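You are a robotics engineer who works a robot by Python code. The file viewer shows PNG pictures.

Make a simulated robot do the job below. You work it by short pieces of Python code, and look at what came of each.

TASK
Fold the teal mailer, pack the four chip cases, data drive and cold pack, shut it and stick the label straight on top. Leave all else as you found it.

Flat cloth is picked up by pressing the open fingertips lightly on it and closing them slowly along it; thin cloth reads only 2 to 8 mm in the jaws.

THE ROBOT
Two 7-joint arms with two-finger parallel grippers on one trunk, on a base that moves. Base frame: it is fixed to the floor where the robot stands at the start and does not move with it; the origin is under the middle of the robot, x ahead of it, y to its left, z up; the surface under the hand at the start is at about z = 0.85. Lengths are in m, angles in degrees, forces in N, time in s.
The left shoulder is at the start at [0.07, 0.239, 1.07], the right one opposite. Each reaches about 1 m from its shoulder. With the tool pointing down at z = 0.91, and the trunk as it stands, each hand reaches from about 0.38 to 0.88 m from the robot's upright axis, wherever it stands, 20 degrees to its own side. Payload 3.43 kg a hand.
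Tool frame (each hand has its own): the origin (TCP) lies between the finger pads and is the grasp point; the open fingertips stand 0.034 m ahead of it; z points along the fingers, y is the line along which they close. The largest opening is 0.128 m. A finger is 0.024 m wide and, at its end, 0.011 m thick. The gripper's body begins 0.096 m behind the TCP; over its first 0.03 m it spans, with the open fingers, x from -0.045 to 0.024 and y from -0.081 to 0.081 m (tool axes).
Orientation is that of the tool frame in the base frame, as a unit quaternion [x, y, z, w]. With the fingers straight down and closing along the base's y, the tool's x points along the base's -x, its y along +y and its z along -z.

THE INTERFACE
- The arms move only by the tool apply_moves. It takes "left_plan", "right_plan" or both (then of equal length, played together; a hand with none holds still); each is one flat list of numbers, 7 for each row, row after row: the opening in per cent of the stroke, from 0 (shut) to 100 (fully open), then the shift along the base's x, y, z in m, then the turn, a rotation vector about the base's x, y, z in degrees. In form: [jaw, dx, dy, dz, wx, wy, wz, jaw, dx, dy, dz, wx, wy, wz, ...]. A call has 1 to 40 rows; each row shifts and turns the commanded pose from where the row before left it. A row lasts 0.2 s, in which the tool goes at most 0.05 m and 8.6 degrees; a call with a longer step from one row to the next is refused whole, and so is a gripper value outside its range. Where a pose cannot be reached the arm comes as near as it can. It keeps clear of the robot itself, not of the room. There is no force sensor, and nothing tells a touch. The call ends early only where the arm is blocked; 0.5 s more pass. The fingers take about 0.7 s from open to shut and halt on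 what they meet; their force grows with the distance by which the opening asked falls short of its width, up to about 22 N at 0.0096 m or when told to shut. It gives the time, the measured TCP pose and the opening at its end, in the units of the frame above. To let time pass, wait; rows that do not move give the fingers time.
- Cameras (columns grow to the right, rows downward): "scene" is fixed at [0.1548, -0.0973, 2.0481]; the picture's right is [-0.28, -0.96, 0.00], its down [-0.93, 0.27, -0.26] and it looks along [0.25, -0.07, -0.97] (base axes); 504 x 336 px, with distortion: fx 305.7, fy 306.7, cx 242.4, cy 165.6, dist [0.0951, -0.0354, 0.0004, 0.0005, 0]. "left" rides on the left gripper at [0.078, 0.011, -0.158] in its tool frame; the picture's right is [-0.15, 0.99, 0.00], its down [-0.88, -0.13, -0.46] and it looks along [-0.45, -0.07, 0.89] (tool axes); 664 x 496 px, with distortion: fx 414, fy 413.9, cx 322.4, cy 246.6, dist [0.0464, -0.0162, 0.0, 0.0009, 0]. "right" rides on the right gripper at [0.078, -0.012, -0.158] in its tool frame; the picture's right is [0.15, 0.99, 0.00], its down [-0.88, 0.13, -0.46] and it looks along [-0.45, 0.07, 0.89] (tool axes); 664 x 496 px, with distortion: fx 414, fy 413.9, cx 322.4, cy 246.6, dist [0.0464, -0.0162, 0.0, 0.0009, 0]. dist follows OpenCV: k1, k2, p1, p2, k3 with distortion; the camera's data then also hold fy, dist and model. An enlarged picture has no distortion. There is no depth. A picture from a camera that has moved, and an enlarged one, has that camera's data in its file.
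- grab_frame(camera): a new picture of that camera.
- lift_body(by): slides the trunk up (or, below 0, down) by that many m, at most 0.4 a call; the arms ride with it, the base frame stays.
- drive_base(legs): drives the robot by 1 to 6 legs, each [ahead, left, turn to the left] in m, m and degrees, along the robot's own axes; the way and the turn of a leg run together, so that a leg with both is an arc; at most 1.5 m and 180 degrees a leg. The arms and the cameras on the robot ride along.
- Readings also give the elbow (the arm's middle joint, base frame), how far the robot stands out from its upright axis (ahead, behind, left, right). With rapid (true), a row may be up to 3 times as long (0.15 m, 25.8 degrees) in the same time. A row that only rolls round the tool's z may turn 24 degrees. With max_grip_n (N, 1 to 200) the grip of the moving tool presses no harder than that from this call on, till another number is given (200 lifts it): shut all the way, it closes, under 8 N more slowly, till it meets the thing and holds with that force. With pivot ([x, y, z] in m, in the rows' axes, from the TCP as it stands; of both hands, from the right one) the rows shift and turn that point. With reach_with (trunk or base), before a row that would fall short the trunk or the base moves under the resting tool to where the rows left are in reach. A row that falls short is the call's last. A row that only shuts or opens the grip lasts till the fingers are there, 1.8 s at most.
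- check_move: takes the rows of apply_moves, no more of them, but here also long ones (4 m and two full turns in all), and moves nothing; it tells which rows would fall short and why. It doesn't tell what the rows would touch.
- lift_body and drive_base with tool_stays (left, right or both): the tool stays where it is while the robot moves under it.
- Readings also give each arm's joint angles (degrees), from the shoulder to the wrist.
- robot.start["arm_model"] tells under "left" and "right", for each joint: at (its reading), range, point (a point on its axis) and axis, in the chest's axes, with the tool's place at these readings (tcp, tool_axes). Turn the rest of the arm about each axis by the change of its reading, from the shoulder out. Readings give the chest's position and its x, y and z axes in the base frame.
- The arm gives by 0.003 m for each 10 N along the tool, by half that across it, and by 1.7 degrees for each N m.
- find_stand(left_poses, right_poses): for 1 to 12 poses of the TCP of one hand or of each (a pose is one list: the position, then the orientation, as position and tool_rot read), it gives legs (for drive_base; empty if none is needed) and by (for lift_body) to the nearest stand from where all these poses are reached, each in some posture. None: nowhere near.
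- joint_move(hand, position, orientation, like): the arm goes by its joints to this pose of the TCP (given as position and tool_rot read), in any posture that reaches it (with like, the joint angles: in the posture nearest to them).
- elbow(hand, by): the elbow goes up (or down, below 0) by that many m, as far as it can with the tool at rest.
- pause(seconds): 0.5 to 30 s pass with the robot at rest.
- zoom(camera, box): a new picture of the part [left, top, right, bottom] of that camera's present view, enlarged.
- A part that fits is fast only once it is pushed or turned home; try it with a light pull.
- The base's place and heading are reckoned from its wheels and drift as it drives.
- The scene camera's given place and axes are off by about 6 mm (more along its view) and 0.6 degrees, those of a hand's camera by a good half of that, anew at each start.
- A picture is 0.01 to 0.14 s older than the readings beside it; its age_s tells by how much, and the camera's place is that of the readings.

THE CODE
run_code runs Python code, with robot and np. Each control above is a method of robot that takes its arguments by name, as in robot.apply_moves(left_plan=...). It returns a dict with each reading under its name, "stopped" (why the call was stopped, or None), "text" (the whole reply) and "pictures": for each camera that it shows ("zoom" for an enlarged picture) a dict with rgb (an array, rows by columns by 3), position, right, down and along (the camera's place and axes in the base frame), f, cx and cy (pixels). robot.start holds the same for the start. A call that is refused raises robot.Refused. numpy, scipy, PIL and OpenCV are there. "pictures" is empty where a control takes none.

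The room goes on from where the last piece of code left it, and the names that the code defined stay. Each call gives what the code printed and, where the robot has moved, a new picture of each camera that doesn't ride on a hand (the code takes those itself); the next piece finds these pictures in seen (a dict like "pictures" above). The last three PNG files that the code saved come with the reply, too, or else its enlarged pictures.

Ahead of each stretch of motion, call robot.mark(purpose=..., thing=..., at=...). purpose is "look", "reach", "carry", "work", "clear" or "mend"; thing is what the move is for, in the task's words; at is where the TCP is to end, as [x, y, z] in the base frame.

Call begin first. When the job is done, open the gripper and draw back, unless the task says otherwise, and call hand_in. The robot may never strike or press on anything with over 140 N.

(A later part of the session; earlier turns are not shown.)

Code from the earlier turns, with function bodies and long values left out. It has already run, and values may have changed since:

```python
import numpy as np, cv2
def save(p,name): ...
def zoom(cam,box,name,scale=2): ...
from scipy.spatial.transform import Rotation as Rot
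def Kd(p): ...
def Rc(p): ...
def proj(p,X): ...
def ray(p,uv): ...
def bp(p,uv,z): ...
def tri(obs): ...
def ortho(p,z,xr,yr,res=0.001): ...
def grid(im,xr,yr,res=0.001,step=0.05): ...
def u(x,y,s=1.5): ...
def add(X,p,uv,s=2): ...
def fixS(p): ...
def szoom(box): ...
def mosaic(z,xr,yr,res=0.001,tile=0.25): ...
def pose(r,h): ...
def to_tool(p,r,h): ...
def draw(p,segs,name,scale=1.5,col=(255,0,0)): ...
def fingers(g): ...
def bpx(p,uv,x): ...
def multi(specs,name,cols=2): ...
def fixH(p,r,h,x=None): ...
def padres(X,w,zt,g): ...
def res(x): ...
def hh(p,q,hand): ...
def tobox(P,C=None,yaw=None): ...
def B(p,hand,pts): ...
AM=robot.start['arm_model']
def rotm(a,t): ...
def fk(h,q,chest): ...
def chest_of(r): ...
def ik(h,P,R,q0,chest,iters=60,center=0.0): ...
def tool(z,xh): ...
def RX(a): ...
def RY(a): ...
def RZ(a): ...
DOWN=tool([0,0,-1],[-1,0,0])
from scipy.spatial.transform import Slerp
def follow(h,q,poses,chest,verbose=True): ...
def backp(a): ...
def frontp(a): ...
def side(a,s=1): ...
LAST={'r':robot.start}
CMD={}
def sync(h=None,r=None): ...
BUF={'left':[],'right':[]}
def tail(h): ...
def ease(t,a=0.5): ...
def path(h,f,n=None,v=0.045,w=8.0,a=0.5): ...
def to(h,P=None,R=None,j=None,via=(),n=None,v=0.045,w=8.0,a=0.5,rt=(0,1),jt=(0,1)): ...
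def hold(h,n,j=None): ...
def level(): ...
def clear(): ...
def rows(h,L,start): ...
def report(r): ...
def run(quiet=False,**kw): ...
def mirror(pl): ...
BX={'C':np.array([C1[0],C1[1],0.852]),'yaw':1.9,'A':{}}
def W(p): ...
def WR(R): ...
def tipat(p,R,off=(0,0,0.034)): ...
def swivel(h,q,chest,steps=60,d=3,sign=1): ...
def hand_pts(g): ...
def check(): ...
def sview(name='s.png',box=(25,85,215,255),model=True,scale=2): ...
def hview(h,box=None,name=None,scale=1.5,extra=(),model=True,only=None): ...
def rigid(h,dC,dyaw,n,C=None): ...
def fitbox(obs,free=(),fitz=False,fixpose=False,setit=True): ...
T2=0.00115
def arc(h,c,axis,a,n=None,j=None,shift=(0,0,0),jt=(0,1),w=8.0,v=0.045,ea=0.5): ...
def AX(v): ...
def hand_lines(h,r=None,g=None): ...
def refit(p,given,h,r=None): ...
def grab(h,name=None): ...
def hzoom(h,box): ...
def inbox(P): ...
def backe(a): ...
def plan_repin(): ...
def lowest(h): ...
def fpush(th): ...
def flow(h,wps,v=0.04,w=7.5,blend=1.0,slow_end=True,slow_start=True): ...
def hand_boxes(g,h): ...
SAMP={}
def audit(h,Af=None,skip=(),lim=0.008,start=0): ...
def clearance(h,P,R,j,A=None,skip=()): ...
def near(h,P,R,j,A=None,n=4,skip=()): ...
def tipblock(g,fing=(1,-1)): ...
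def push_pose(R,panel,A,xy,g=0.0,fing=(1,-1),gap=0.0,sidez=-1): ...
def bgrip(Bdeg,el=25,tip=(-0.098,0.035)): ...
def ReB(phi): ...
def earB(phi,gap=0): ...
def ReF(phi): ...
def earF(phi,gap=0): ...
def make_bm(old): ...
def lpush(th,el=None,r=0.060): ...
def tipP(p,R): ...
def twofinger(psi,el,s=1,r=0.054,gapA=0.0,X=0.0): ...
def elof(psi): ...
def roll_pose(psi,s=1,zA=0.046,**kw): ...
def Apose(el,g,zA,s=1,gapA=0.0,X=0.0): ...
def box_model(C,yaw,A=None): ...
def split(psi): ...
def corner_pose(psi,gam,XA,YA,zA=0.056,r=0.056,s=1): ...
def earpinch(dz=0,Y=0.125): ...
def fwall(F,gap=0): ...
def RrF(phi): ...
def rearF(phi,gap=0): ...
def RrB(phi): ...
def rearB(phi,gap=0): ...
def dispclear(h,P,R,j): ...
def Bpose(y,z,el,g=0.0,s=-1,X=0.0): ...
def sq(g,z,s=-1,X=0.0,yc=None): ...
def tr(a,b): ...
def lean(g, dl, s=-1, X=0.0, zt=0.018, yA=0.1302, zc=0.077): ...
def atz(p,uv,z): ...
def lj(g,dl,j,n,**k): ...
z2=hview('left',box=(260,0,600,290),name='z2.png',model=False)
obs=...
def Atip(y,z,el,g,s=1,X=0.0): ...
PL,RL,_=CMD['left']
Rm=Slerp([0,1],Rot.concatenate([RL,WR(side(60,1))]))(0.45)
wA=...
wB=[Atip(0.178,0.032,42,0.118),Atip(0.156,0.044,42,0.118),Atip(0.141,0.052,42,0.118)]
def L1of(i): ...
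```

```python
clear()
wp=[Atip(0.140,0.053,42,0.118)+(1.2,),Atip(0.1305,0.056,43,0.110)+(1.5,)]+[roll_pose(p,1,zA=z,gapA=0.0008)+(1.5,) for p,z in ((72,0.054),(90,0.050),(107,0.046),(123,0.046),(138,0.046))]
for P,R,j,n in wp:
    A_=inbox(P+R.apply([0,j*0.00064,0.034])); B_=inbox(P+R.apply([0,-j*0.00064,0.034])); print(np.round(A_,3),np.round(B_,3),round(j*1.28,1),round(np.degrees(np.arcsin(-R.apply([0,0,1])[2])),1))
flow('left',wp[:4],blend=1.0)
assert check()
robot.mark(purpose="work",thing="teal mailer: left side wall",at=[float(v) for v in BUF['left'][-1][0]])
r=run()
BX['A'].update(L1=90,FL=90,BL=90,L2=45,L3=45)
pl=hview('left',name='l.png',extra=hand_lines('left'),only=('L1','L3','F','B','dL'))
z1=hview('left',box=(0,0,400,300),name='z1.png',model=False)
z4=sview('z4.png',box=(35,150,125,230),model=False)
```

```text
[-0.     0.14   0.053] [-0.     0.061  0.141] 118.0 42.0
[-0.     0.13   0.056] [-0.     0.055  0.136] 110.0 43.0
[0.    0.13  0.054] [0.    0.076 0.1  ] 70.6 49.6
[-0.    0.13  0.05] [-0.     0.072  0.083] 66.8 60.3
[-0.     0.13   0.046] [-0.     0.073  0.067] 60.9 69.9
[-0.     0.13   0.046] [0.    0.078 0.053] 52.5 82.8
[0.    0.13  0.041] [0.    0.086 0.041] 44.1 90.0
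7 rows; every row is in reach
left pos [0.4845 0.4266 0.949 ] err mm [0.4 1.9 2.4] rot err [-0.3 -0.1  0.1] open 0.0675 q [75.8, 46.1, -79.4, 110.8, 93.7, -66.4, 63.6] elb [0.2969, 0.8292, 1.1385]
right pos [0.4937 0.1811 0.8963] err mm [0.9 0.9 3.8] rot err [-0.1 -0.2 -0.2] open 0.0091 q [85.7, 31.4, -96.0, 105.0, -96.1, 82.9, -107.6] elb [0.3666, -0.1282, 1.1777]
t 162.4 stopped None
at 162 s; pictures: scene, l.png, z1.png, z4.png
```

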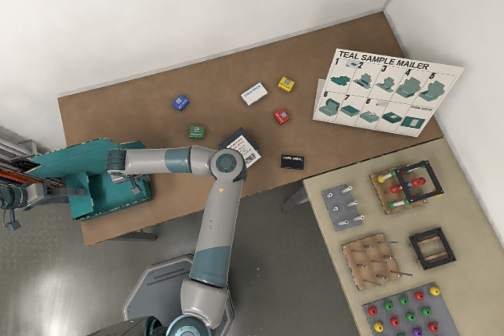

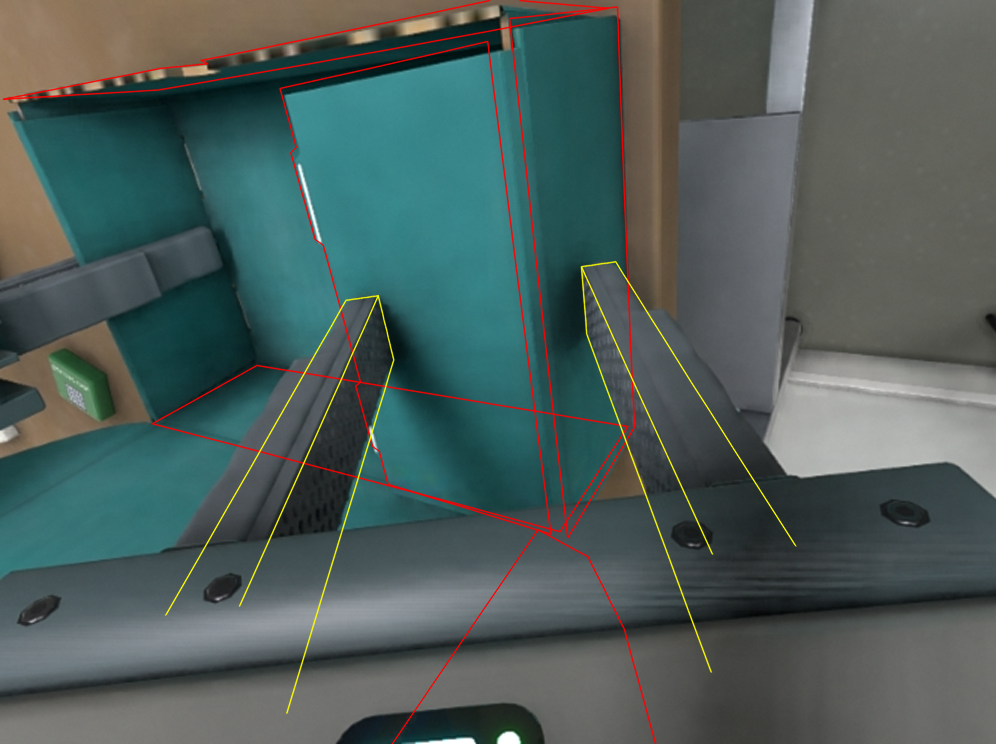

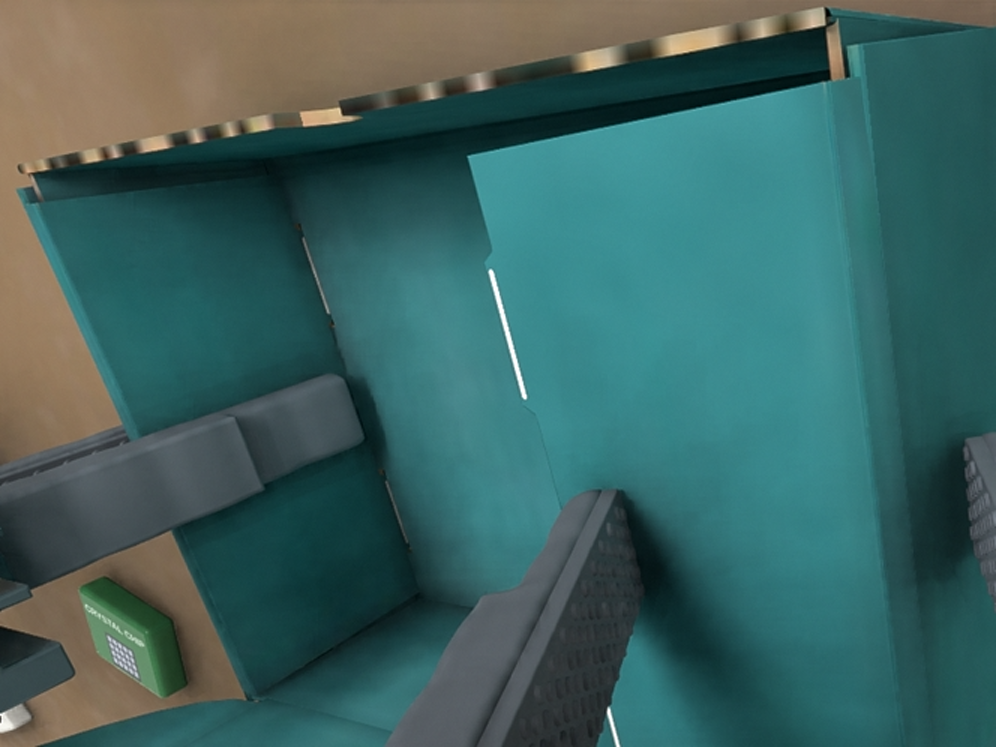

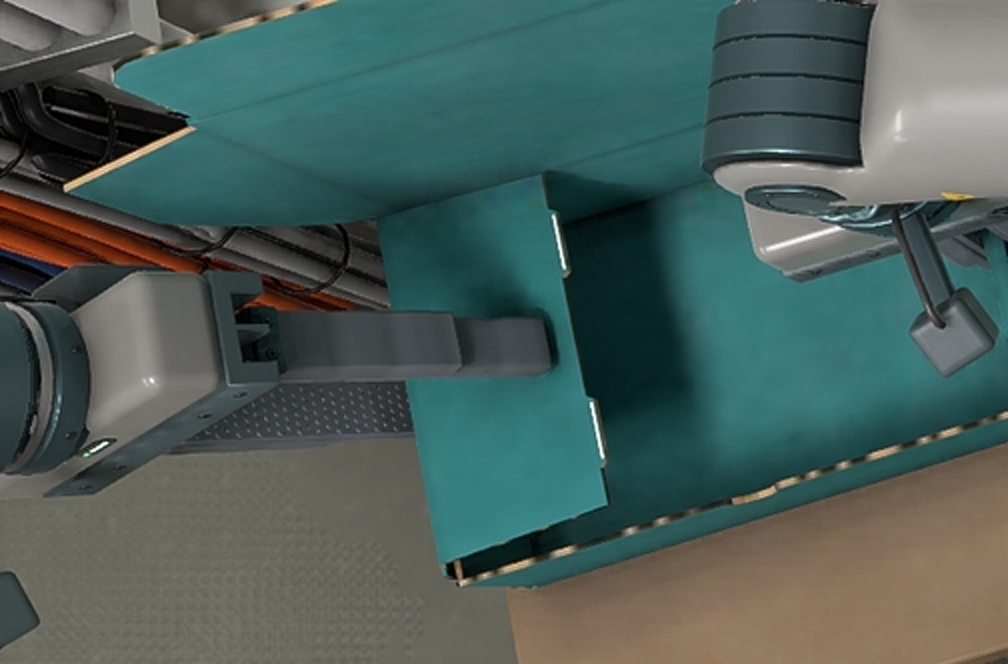

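```python
z5=hview('left',box=(95,75,195,240),name='z5.png',model=False)
clear()
def lj(g,dl,gc,n,s=1,**k): P,R,_=lean(g,dl,s=s,**k); return (P,R,gc/0.00128,n)
wq=wp[4:]+[lj(0.043,5,0.043,1.5,zt=0.030),lj(0.044,9,0.044,1.5,zt=0.020)]
for P,R,j,n in wq:
    A_=inbox(P+R.apply([0,j*0.00064,0.034])); B_=inbox(P+R.apply([0,-j*0.00064,0.034])); print(np.round(A_,3),np.round(B_,3),round(j*1.28,1),round(np.degrees(np.arcsin(-R.apply([0,0,1])[2])),1))
flow('left',wq,blend=1.0)
assert check()
robot.mark(purpose="work",thing="teal mailer: left side wall",at=[float(v) for v in BUF['left'][-1][0]])
r=run()
BX['A'].update(L2=80,L3=80)
pl=hview('left',name='l.png',extra=hand_lines('left'),only=('L1','L3','F','B','slotL0','slotL1'))
```

```text
[-0.     0.13   0.046] [-0.     0.073  0.067] 60.9 69.9
[-0.     0.13   0.046] [0.    0.078 0.053] 52.5 82.8
[0.    0.13  0.041] [0.    0.086 0.041] 44.1 90.0
[-0.     0.134  0.03 ] [-0.     0.091  0.026] 43.0 85.0
[-0.     0.139  0.021] [-0.     0.096  0.014] 44.0 81.0
9 rows; every row is in reach
left pos [0.4843 0.4202 0.9028] err mm [-0.   1.2  1.5] rot err [-0.3  0.1 -0.2] open 0.0442 q [85.7, 26.4, -95.8, 104.0, 82.7, -92.0, 80.3] elb [0.3798, 0.7063, 1.1813]
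right pos [0.4928 0.1808 0.897 ] err mm [0.  0.6 4.5] rot err [ 0.  -0.2 -0.2] open 0.0091 q [85.5, 31.4, -96.1, 105.0, -96.4, 82.7, -107.6] elb [0.366, -0.1299, 1.18]
t 164.6 stopped None
at 165 s; pictures: scene, z5.png, l.png
```

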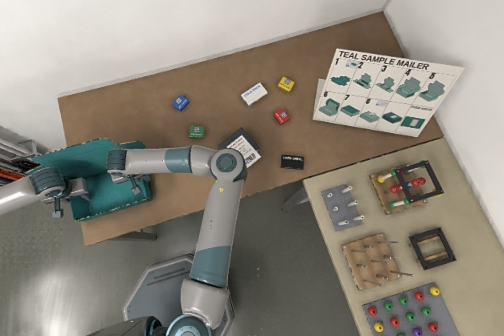

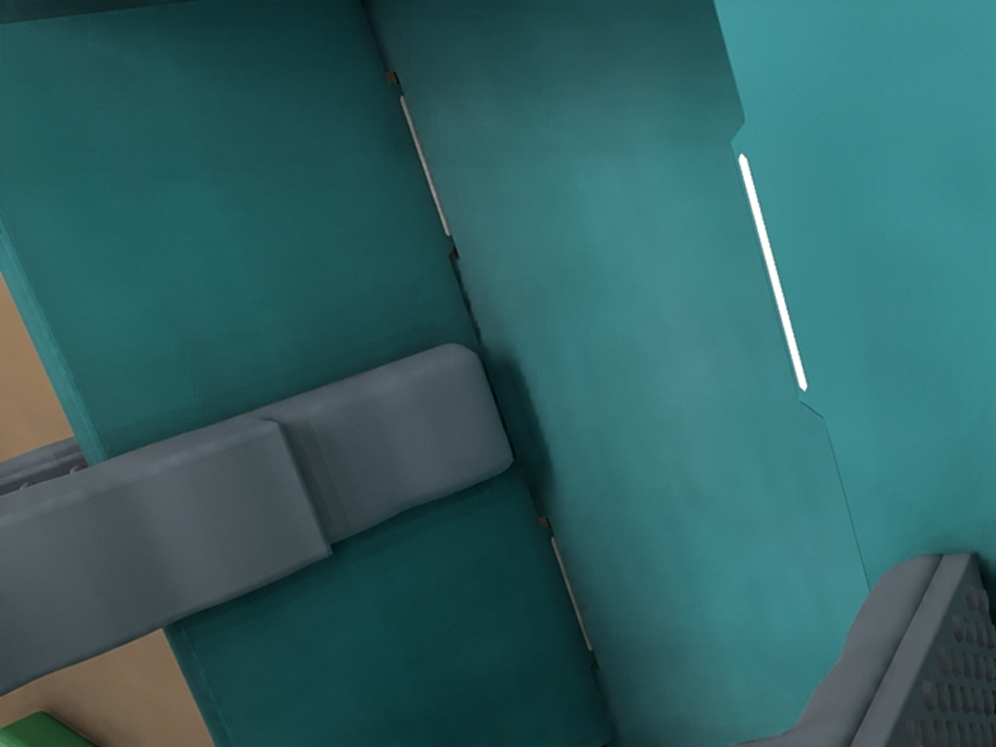

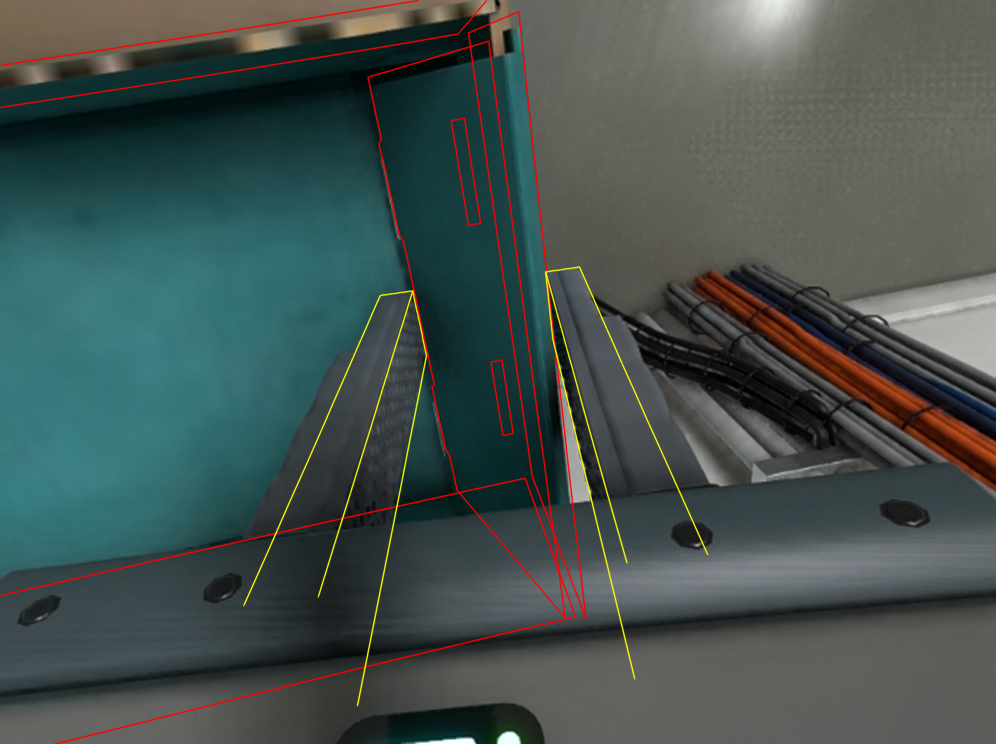

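```python
clear()
wq=[lj(0.037,9,0.026,1.5,zt=0.017),lj(0.031,8,0.0,1.5,zt=0.015),lj(0.022,5.5,0,2,zt=0.014),lj(0.014,2.5,0,2,zt=0.013),lj(0.009,0,0,2,zt=0.013)]
flow('left',wq,blend=0.6); hold('left',1)
assert check()
robot.mark(purpose="work",thing="teal mailer: left inner wall tabs",at=[float(v) for v in BUF['left'][-1][0]])
r=run()
if r['left_opening']<0.0105:
    P,R,j=CMD['left']
    flow('left',[(P+[0,0,-0.001],R,(r['left_opening']-0.0015)/0.00128,1.5),(P+[0,0,-0.0065],R,(r['left_opening']-0.0015)/0.00128,2.5)],blend=0.5); hold('left',1)
    assert check(); r=run()
BX['A'].update(L2=90,L3=90)
pl=hview('left',name='l.png',extra=hand_lines('left'),only=('slotL0','slotL1'))
z2=hview('left',box=(220,0,420,200),name='z2.png',model=False)
z4=sview('z4.png',box=(55,150,165,230),model=False)
```

```text
11 rows; every row is in reach
left pos [0.4841 0.4315 0.8992] err mm [ 0.4 -1.1  1.7] rot err [ 0.2  0.1 -0.1] open 0.0085 q [83.4, 32.6, -92.8, 106.9, 82.6, -85.6, 76.9] elb [0.3616, 0.7464, 1.1685]
right pos [0.4926 0.1813 0.897 ] err mm [-0.2  1.1  4.5] rot err [ 0.  -0.2 -0.1] open 0.0091 q [85.5, 31.3, -96.1, 104.9, -96.3, 82.6, -107.6] elb [0.3673, -0.1318, 1.1817]
t 166.8 stopped None
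6 rows; every row is in reach
left pos [0.4839 0.432  0.8942] err mm [ 0.2 -0.6  3.2] rot err [ 0.2  0.  -0.2] open 0.0092 q [83.0, 32.6, -92.9, 106.7, 82.2, -85.3, 76.7] elb [0.3591, 0.7445, 1.1667]
right pos [0.4939 0.1822 0.8953] err mm [1.1 2.  2.8] rot err [ 0.  -0.2 -0.1] open 0.009 q [85.5, 31.3, -96.1, 104.8, -96.3, 82.6, -107.7] elb [0.3673, -0.1318, 1.1817]
t 168.3 stopped None
at 168 s; pictures: scene, l.png, z2.png, z4.png
```

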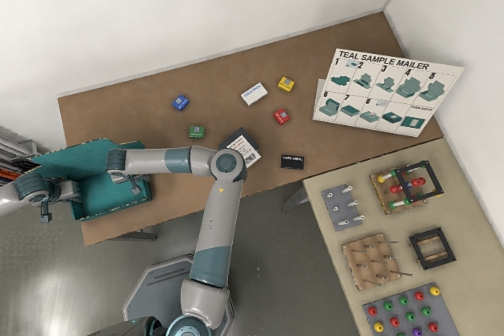

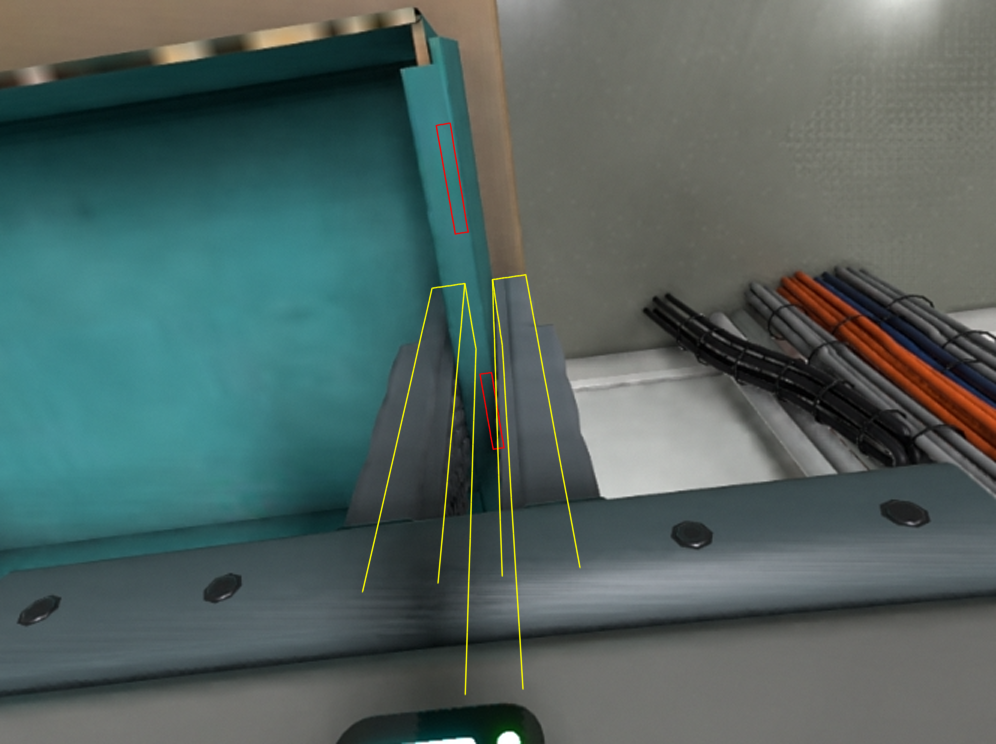

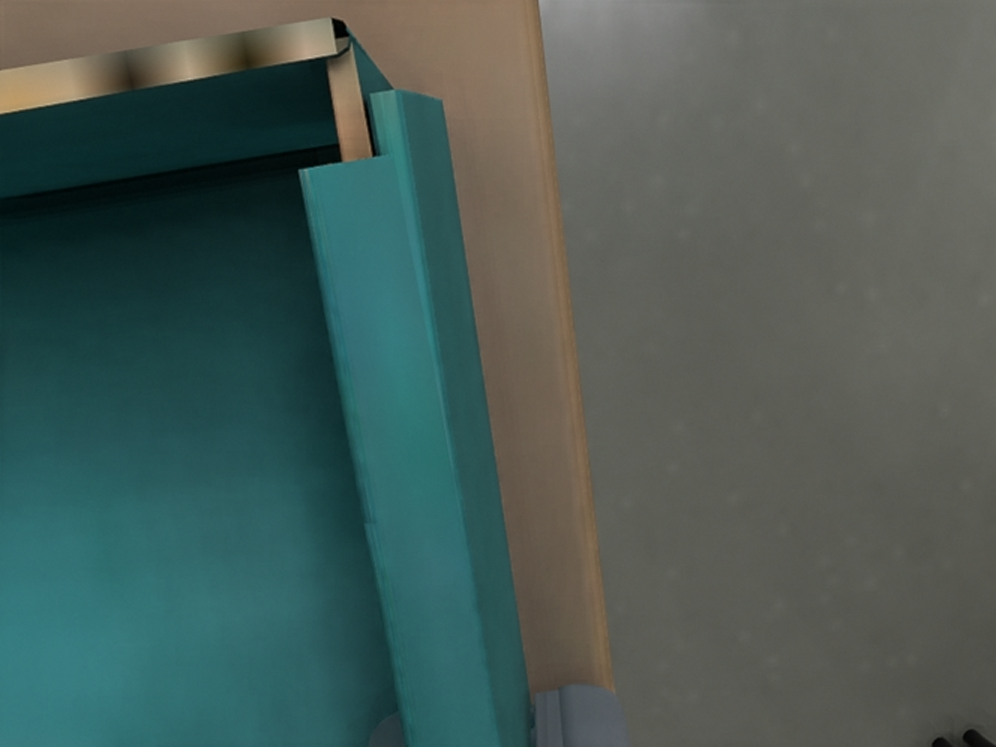

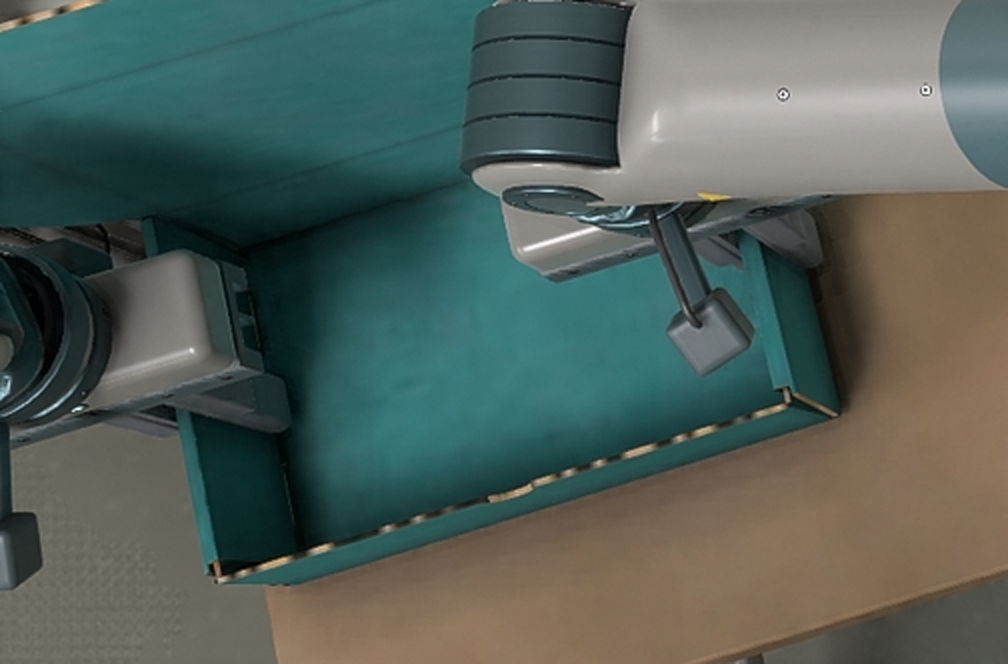

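```python
print(np.round(AM['right']['range'])); print(np.round(AM['left']['range']))
ch=chest_of(LAST['r']); qR=np.array(LAST['r']['right_joint angles']); qL=np.array(LAST['r']['left_joint angles'])
p,Rr,pts,axs=fk('right',qR,ch); print(np.round(pts,3)); print('upper',np.linalg.norm(pts[3]-pts[1]),'fore',np.linalg.norm(pts[5]-pts[3]),'hand',np.linalg.norm(p-pts[5]))
sview('s.png',box=(300,35,480,145),model=False)
im=mosaic(0.87,(0.3,0.9),(-0.6,0.1),res=0.0008)
from PIL import Image
Image.fromarray(im).save('m.png'); print(im.shape)
```

```text
[[ -66.  170.]
 [ -23.  147.]
 [-147.  147.]
 [   2.  144.]
 [-164.  164.]
 [-115.  115.]
 [-172.  172.]]
[[ -66.  170.]
 [ -23.  147.]
 [-147.  147.]
 [   2.  144.]
 [-164.  164.]
 [-115.  115.]
 [-172.  172.]]
[[-0.016  0.138  1.214]
 [-0.016  0.061  1.214]
 [ 0.094 -0.005  1.205]
 [ 0.366 -0.133  1.18 ]
 [ 0.426 -0.039  1.164]
 [ 0.489  0.179  1.136]
 [ 0.489  0.179  1.081]]
upper 0.4295785062839852 fore 0.3381886589856806 hand 0.23600691488970338
(751, 875, 3)
at 168 s; pictures: s.png, m.png
```

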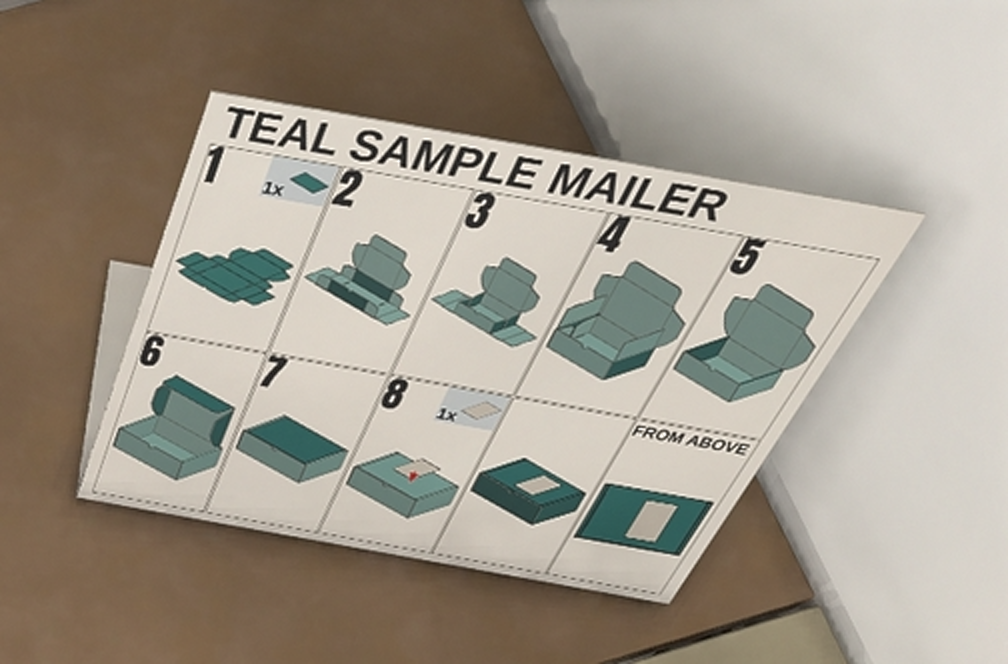

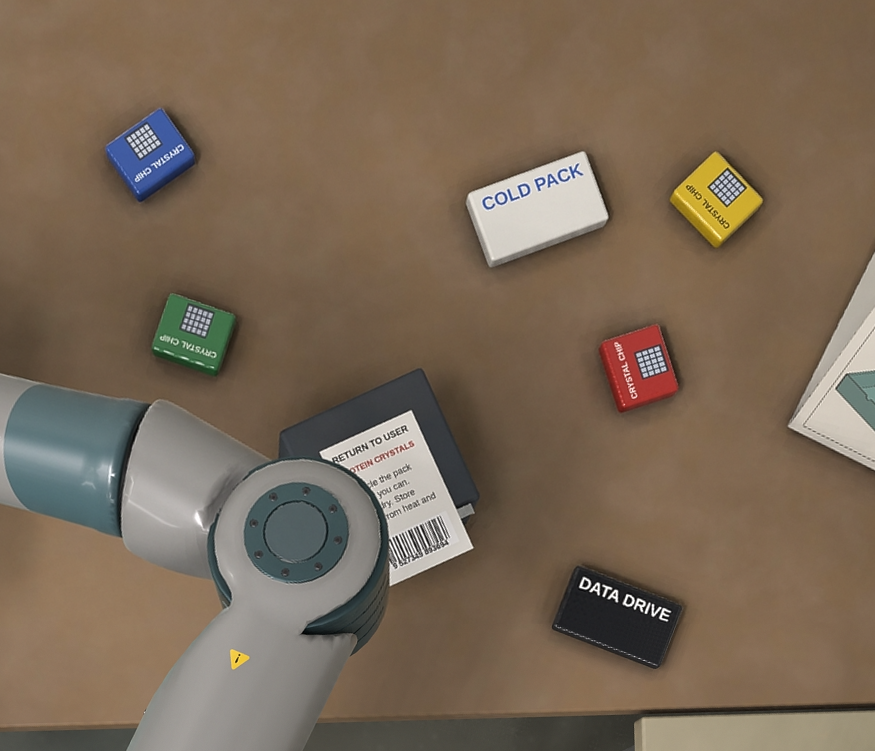

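```python
def lidframe(eps,Xh=0.0805,zh=0.077):
    e=np.radians(eps); return np.array([Xh,0,zh]),np.array([-np.cos(e),0,np.sin(e)]),np.array([-np.sin(e),0,-np.cos(e)])
def frame(z,x):
    z=np.array(z,float); z/=np.linalg.norm(z); x=np.array(x,float); x-=z*(x@z); x/=np.linalg.norm(x); return Rot.from_matrix(np.c_[x,np.cross(z,x),z])
def dustpose(s,eps,phi,a=0.106,d=0.060,up=0.0,tilt=0):
    H,e1,e2=lidframe(eps); Y=np.array([0,s,0.]); p=np.radians(phi); f=Y*np.cos(p)+e2*np.sin(p); n=e2*np.cos(p)-Y*np.sin(p)
    t=np.radians(tilt); z=-e1*np.cos(t)-f*np.sin(t)
    R=WR(frame(z,f)); return W(H+e1*a+Y*0.118+f*d-n*T2)-R.apply([0,0,0.034+up]),R
def tuckpose(eps,tau,roll=0,d=0.035,Y=0.0,up=0.0,flip=1):
    H,e1,e2=lidframe(eps); t=np.radians(tau); f=e1*np.cos(t)+e2*np.sin(t); n=e2*np.cos(t)-e1*np.sin(t); r=np.radians(roll)
    z=-f*np.cos(r)+np.array([0,1,0])*np.sin(r); R=WR(frame(z,flip*np.cross(n,z))); return W(H+e1*0.161+f*d-n*T2+[0,Y,0])-R.apply([0,0,0.034+up]),R
BXsave=dict(C=BX['C'].copy(),yaw=BX['yaw'])
def tiltR(yaw,t): return RZ(yaw)*RY(-t)*DOWN
print(tiltR(0,15).apply([0,0,1]))
def evalbase(xb,yb,zc,C,verbose=False):
    BX.update(C=np.array(C),yaw=0); c2=(np.array([xb+0.0035,yb,zc]),np.eye(3)); out={}
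    T=tiltR(0,15)
    seq=[('start',W([0,-0.125,0.1]),DOWN),('yellow',np.array([0.742,-0.474,0.89]),tiltR(-45,15)),('red',np.array([0.61,-0.41,0.89]),tiltR(15,15)),('drive',np.array([0.407,-0.395,0.89]),tiltR(70,15)),('blue',np.array([0.779,-0.02,0.89]),tiltR(35,15)),('place',W([0.04,0.06,0.04]),T)]
    out['pack']=follow('right',qR,seq,c2,verbose)
    seq=[('t0',)+tuckpose(90,0,45,Y=-0.05,flip=fl),('t90',)+tuckpose(90,90,45,Y=-0.05,flip=fl),('d0',)+dustpose(-1,90,0,up=0.04),('d95',)+dustpose(-1,90,95),('d37',)+dustpose(-1,37,95),('dout',)+dustpose(-1,37,95,up=0.05)]
    out['lidR']=follow('right',qR,seq,c2,verbose)
    seq=[('d0',)+dustpose(1,90,0,up=0.04),('d95',)+dustpose(1,90,95),('d37',)+dustpose(1,37,95),('dout',)+dustpose(1,37,95,up=0.05)]
    out['lidL']=follow('left',qL,seq,c2,verbose)
    BX.update(C=BXsave['C'].copy(),yaw=BXsave['yaw'])
    return out
fl=1
print(tuckpose(90,0,45,flip=1)[1].apply(np.eye(3)))
for xb,yb,zc in [(-0.085,0.05,1.21),(-0.085,0.12,1.21),(-0.03,0.1,1.21),(-0.085,0.25,1.3),(-0.085,0.15,1.35)]:
    o=evalbase(xb,yb,zc,(0.53,0.25,0.8505)); print((xb,yb,zc),{k:[(n,round(float(e),0)) for n,e,q,el in v if e>1] for k,v in o.items()})
```

```text
[ 0.2588  0.     -0.9659]
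[[ 0.0296 -0.7065 -0.7071]
 [-0.9991 -0.0419 -0.    ]
 [-0.0296  0.7065 -0.7071]]
(-0.085, 0.05, 1.21) {'pack': [('drive', 77.0), ('blue', 63.0), ('place', 8.0)], 'lidR': [('t0', 137.0), ('t90', 72.0), ('d0', 155.0), ('d95', 55.0)], 'lidL': [('dout', 47.0)]}
(-0.085, 0.12, 1.21) {'pack': [('yellow', 12.0), ('red', 14.0), ('drive', 103.0), ('blue', 88.0), ('place', 18.0)], 'lidR': [('t0', 88.0), ('t90', 55.0), ('d0', 162.0), ('d95', 60.0)], 'lidL': [('d37', 3.0), ('dout', 57.0)]}
(-0.03, 0.1, 1.21) {'pack': [('drive', 98.0), ('blue', 80.0)], 'lidR': [('t0', 77.0), ('t90', 33.0), ('d0', 68.0), ('d95', 37.0)], 'lidL': [('d37', 63.0), ('dout', 120.0)]}
(-0.085, 0.25, 1.3) {'pack': [('yellow', 71.0), ('red', 51.0), ('drive', 121.0), ('blue', 111.0), ('place', 53.0)], 'lidR': [('t0', 84.0), ('t90', 58.0), ('d0', 90.0), ('d95', 109.0)], 'lidL': []}
(-0.085, 0.15, 1.35) {'pack': [('yellow', 45.0), ('red', 24.0), ('drive', 85.0), ('blue', 75.0), ('place', 36.0)], 'lidR': [('t0', 108.0), ('t90', 53.0), ('d0', 62.0), ('d95', 97.0)], 'lidL': []}
at 168 s; pictures: none, as the robot has not moved
```

```python
ims=[]
CEN={'blue':(0.779,-0.020),'green':(0.637,-0.056),'red':(0.611,-0.411),'yellow':(0.743,-0.474),'drive':(0.407,-0.396),'cold':(0.735,-0.330)}
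for k,(x,y) in CEN.items(): ims.append(mosaic(0.87,(x-0.064,x+0.064),(y-0.064,y+0.064),res=0.0004)[:320,:320])
Image.fromarray(np.vstack([np.hstack(ims[:3]),np.hstack(ims[3:])])).save('m.png')
def ikany(h,P,R,chest,seeds):
    best=None
    for q0 in seeds:
        q,ep,er,pts=ik(h,P,R,q0,chest,80,0.3); e=ep*1000+er
        if best is None or e<best[0]-0.01: best=(e,q,pts[3])
        if e<0.3: break
    return best
seedsR=[qR,[50,30,-50,90,-60,70,-60],[50,30,-50,90,-60,70,60],[30,20,-10,90,0,70,0],[70,40,-80,110,-90,70,100]]
seedsL=[qL]+[np.array(s)*[1,1,1,1,-1,-1,-1] for s in seedsR[1:]]
def dustpose(s,eps,phi,a=0.106,d=0.060,up=0.0,tilt=0,flip=-1):
    H,e1,e2=lidframe(eps); Y=np.array([0,s,0.]); p=np.radians(phi); f=Y*np.cos(p)+e2*np.sin(p); n=e2*np.cos(p)-Y*np.sin(p)
    t=np.radians(tilt); z=-e1*np.cos(t)-f*np.sin(t)
    R=WR(frame(z,flip*f)); return W(H+e1*a+Y*0.118+f*d-n*T2)-R.apply([0,0,0.034+up]),R
def evalbase(xb,yb,zc,C,what):
    BX.update(C=np.array(C),yaw=0); c2=(np.array([xb+0.0035,yb,zc]),np.eye(3))
    if what=='pack': seq=[('right',n,P,R) for n,P,R in [('yellow',np.array([0.735,-0.468,0.89]),tiltR(-43,15)),('red',np.array([0.60,-0.41,0.89]),tiltR(15,15)),('drive',np.array([0.40,-0.395,0.89]),tiltR(-18,15)),('cold',np.array([0.727,-0.333,0.89]),tiltR(18,15)),('blue',np.array([0.772,-0.025,0.89]),tiltR(35,15)),('place',W([0.035,0.035,0.04]),tiltR(0,15))]]
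    else:
        seq=[('right','t0')+tuckpose(90,0,40,Y=-0.05,flip=-1),('right','t90')+tuckpose(90,90,40,Y=-0.05,flip=-1)]
        for h,s in(('right',-1),('left',1)): seq+=[(h,'d0')+dustpose(s,90,0,up=0.04),(h,'d95')+dustpose(s,90,95),(h,'d37')+dustpose(s,37,95),(h,'dout')+dustpose(s,37,95,up=0.045)]
    out=[]
    for h,n,P,R in seq:
        e,q,el=ikany(h,P,R,c2,seedsR if h=='right' else seedsL); out.append('%s%s %.0f q4=%.0f'%(h[0],n,e,q[3]))
    BX.update(C=BXsave['C'].copy(),yaw=BXsave['yaw']); print((xb,yb,zc),out)
for b in [(-0.085,0.05,1.21),(-0.085,0.0,1.15),(-0.03,0.1,1.15),(-0.03,0.05,1.21)]: evalbase(*b,(0.53,0.25,0.8505),'pack')
for b in [(-0.085,0.05,1.3),(-0.085,0.12,1.35),(-0.085,0.25,1.3),(-0.085,0.25,1.21)]: evalbase(*b,(0.53,0.25,0.8505),'lid')
```

```text
(-0.085, 0.05, 1.21) ['ryellow 0 q4=35', 'rred 0 q4=85', 'rdrive 0 q4=126', 'rcold 0 q4=55', 'rblue 0 q4=31', 'rplace 0 q4=55']
(-0.085, 0.0, 1.15) ['ryellow 0 q4=46', 'rred 0 q4=91', 'rdrive 0 q4=131', 'rcold 0 q4=61', 'rblue 0 q4=26', 'rplace 33 q4=47']
(-0.03, 0.1, 1.15) ['ryellow 0 q4=55', 'rred 0 q4=93', 'rdrive 0 q4=131', 'rcold 0 q4=71', 'rblue 0 q4=63', 'rplace 0 q4=80']
(-0.03, 0.05, 1.21) ['ryellow 0 q4=59', 'rred 0 q4=97', 'rdrive 0 q4=134', 'rcold 0 q4=73', 'rblue 0 q4=58', 'rplace 0 q4=68']
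(-0.085, 0.05, 1.3) ['rt0 0 q4=70', 'rt90 0 q4=112', 'rd0 0 q4=65', 'rd95 0 q4=74', 'rd37 0 q4=114', 'rdout 0 q4=120', 'ld0 0 q4=76', 'ld95 0 q4=94', 'ld37 0 q4=136', 'ldout 0 q4=144']
(-0.085, 0.12, 1.35) ['rt0 0 q4=76', 'rt90 0 q4=112', 'rd0 0 q4=73', 'rd95 0 q4=82', 'rd37 0 q4=118', 'rdout 0 q4=125', 'ld0 0 q4=80', 'ld95 0 q4=95', 'ld37 0 q4=132', 'ldout 0 q4=140']
(-0.085, 0.25, 1.3) ['rt0 0 q4=81', 'rt90 0 q4=121', 'rd0 0 q4=80', 'rd95 0 q4=92', 'rd37 0 q4=134', 'rdout 0 q4=141', 'ld0 0 q4=80', 'ld95 0 q4=93', 'ld37 0 q4=134', 'ldout 0 q4=141']
(-0.085, 0.25, 1.21) ['rt0 0 q4=78', 'rt90 0 q4=128', 'rd0 0 q4=76', 'rd95 0 q4=91', 'rd37 0 q4=140', 'rdout 17 q4=144', 'ld0 0 q4=76', 'ld95 0 q4=91', 'ld37 0 q4=140', 'ldout 19 q4=144']
at 168 s; pictures: m.png
```

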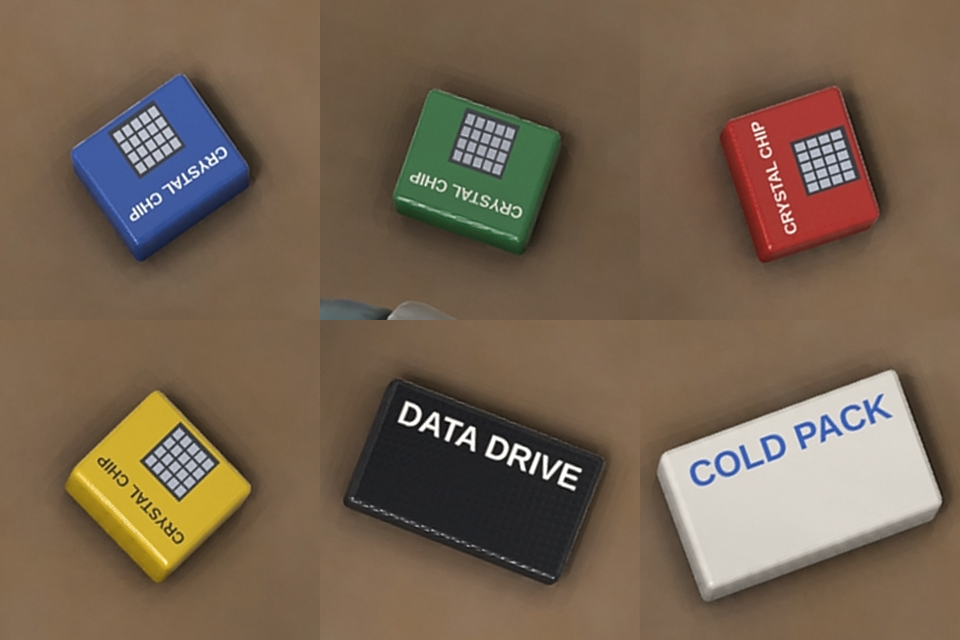

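```python
clear()
C0=BX['C'].copy(); C1=np.array([0.53,0.25,0.8505]); dy=-BX['yaw']
S={h:CMD[h] for h in('left','right')}
for h,dz in(('left',0.003),('right',0.003)):
    P0,R0_,j0=S[h]
    hold(h,2,j=0)
    def f(t,P0=P0,R0_=R0_,dz=dz):
        s=np.clip((t-0.15)/0.7,0,1); s=s*s*(3-2*s); D=RZ(dy*s)
        return C0+(C1-C0)*s+D.apply(P0-C0)+[0,0,dz*t+0.016*np.sin(np.pi*t)**0.7],D*R0_,0
    path(h,f,7,a=0)
assert check()
robot.mark(purpose="carry",thing="teal mailer",at=[float(v) for v in BUF['right'][-1][0]])
r=run()
BX.update(C=C1,yaw=0.0)
z4=sview('z4.png',box=(60,115,180,225))
```

```text
9 rows; every row is in reach
left pos [0.5307 0.3751 0.897 ] err mm [ 0.7 -0.6  3. ] rot err [-0.2  0.  -0.3] open 0.0086 q [83.6, 23.3, -92.8, 94.5, 83.6, -85.0, 71.1] elb [0.3853, 0.685, 1.1673]
right pos [0.5273 0.1247 0.8977] err mm [-1.2  1.5  2.2] rot err [-0.1 -0.2 -0. ] open 0.0091 q [86.2, 36.2, -96.3, 100.2, -95.0, 82.0, -114.9] elb [0.3505, -0.1598, 1.1856]
t 170.6 stopped None
at 171 s; pictures: scene, z4.png
```

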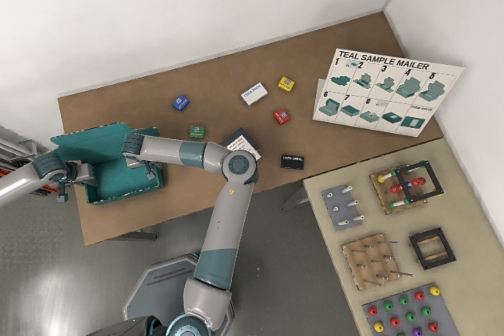

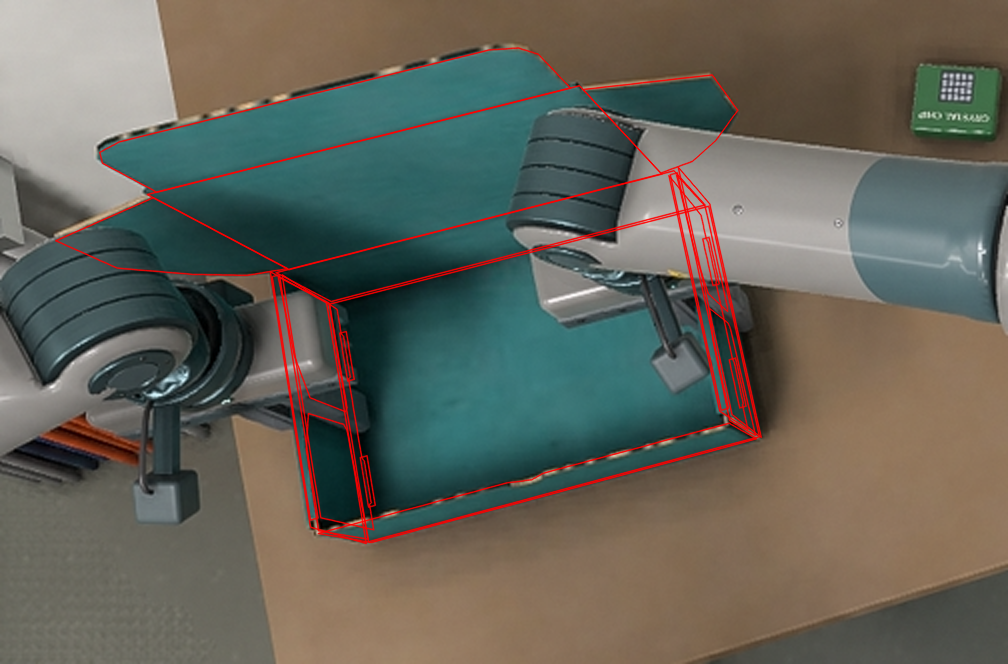

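```python
zb=sview('z3.png',box=(80,180,112,206),model=False)
clear()
for h,s in(('left',1),('right',-1)):
    P,R,_=CMD[h]
    flow(h,[(P+[0,0,0.001],R,0.024/0.00128,1.5),(W([0,s*0.124,0.088+0.034]),DOWN,0.026/0.00128,2.5),(W([0,s*0.1175,0.090+0.034]),DOWN,0,2)],blend=0.5)
for P,R,j in BUF['left']: print(np.round(inbox(P)-[0,0,0.034],3),round(j*1.28))
assert check()
robot.mark(purpose="reach",thing="teal mailer: tops of the inner walls",at=[float(v) for v in BUF['right'][-1][0]])
r=run()
za=sview('z4.png',box=(80,180,112,206),model=False)
pl=hview('left',name='l.png',extra=hand_lines('left'),only=('L2','R2','F','B'))
pr=hview('right',name='r.png',extra=hand_lines('right'),only=('L2','R2','F','B'))
```

```text
[0.    0.126 0.01 ] 11
[0.    0.126 0.015] 24
[0.    0.125 0.043] 25
[0.    0.124 0.071] 26
[0.    0.123 0.088] 21
[0.    0.12  0.089] 9
[0.    0.118 0.09 ] 0
7 rows; every row is in reach
left pos [0.5303 0.3756 0.9722] err mm [ 0.3  8.1 -2.3] rot err [ 2.5 -0.1  0.3] open 0.0151 q [90.5, 22.5, -90.8, 95.1, 89.4, -91.8, 72.8] elb [0.3957, 0.6759, 1.2121]
right pos [0.5313 0.1272 0.978 ] err mm [ 1.3 -5.3  3.5] rot err [-0.6  0.   0.2] open 0.0112 q [92.5, 35.8, -92.7, 100.2, -88.8, 88.9, -115.8] elb [0.3509, -0.1595, 1.2273]
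t 172.6 stopped None
at 173 s; pictures: scene, z4.png, l.png, r.png
```

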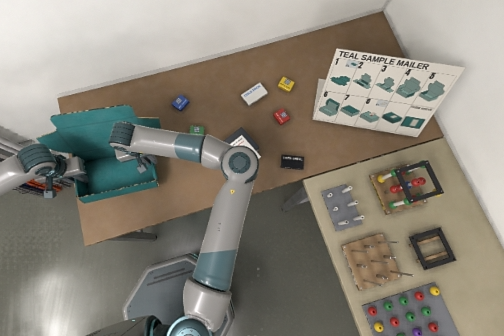

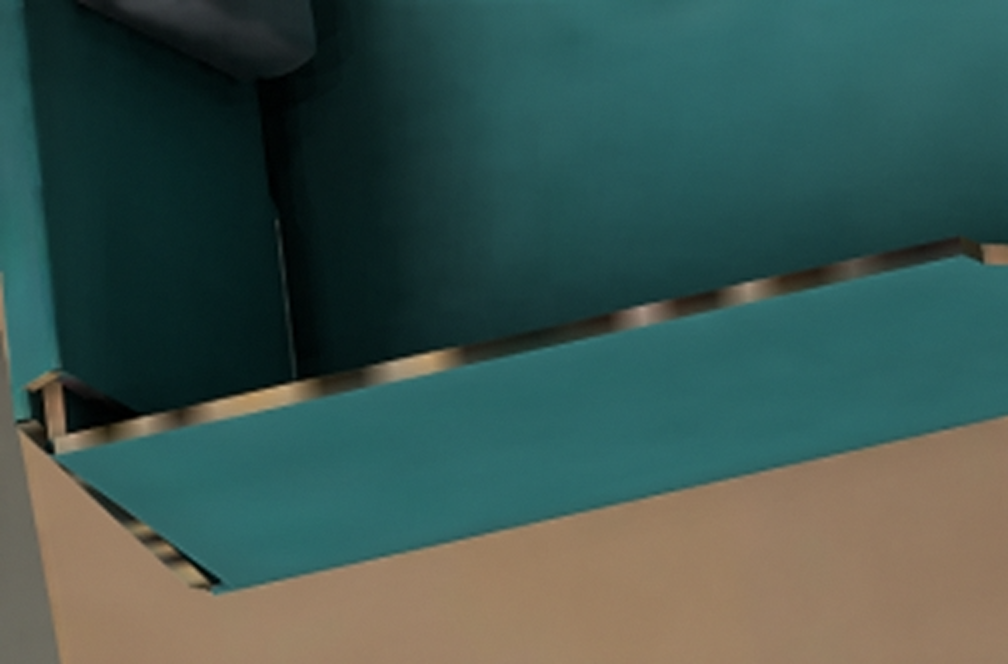

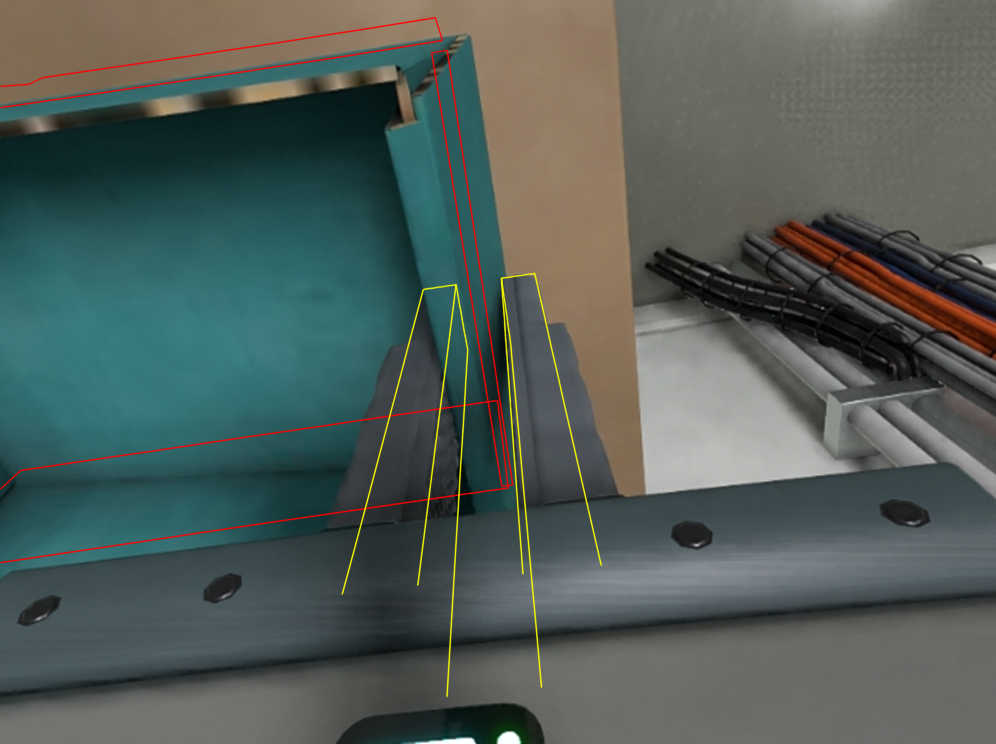

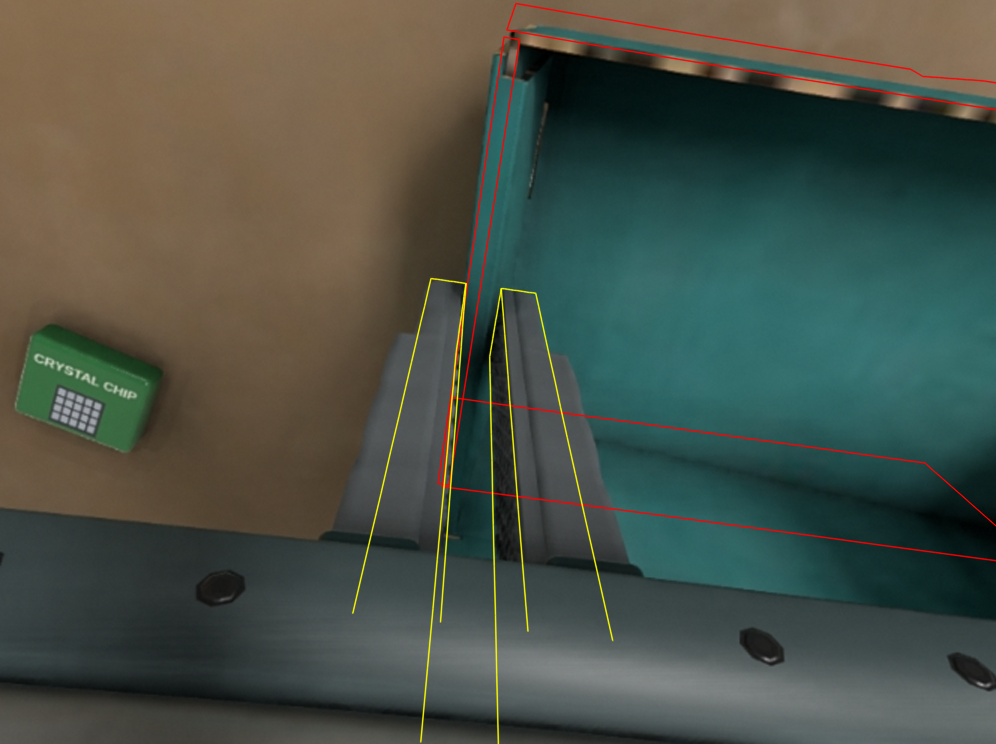

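```python
z4=sview('z4.png',box=(60,115,180,225),model=False)
z1=hview('left',box=(200,0,440,180),name='z1.png',model=False)
z2=hview('right',box=(270,0,470,150),name='z2.png',model=False)
print(LAST['r']['text'])
```

```text
time: 172.6
left_position: [0.5303, 0.3756, 0.9722]
left_tool_rot: [-0.003, 1.0, 0.022, 0.001]
left_opening: 0.0151
left_joint angles: [90.5, 22.5, -90.8, 95.1, 89.4, -91.8, 72.8]
left_elbow: [0.3957, 0.6759, 1.2121]
right_position: [0.5313, 0.1272, 0.978]
right_tool_rot: [-0.002, 1.0, -0.005, 0.0]
right_opening: 0.0112
right_joint angles: [92.5, 35.8, -92.7, 100.2, -88.8, 88.9, -115.8]
right_elbow: [0.3509, -0.1595, 1.2273]
left joints allow a turn about the tool's z of: [240.0, -100.0]
right joints allow a turn about the tool's z of: [290.0, -50.0]
trunk travel left (down, up): [-0.692, 0.248]
robot x, y, heading: [-0.085, 0.3051, 0.1]
stands out: [0.669, 0.299, 0.439, 0.536]
chest position: [-0.0789, 0.3026, 1.2118]
chest axes: [[1.0, 0.001, -0.0048], [-0.001, 1.0, 0.0005], [0.0048, -0.0005, 1.0]]
at 173 s; pictures: z4.png, z1.png, z2.png
```

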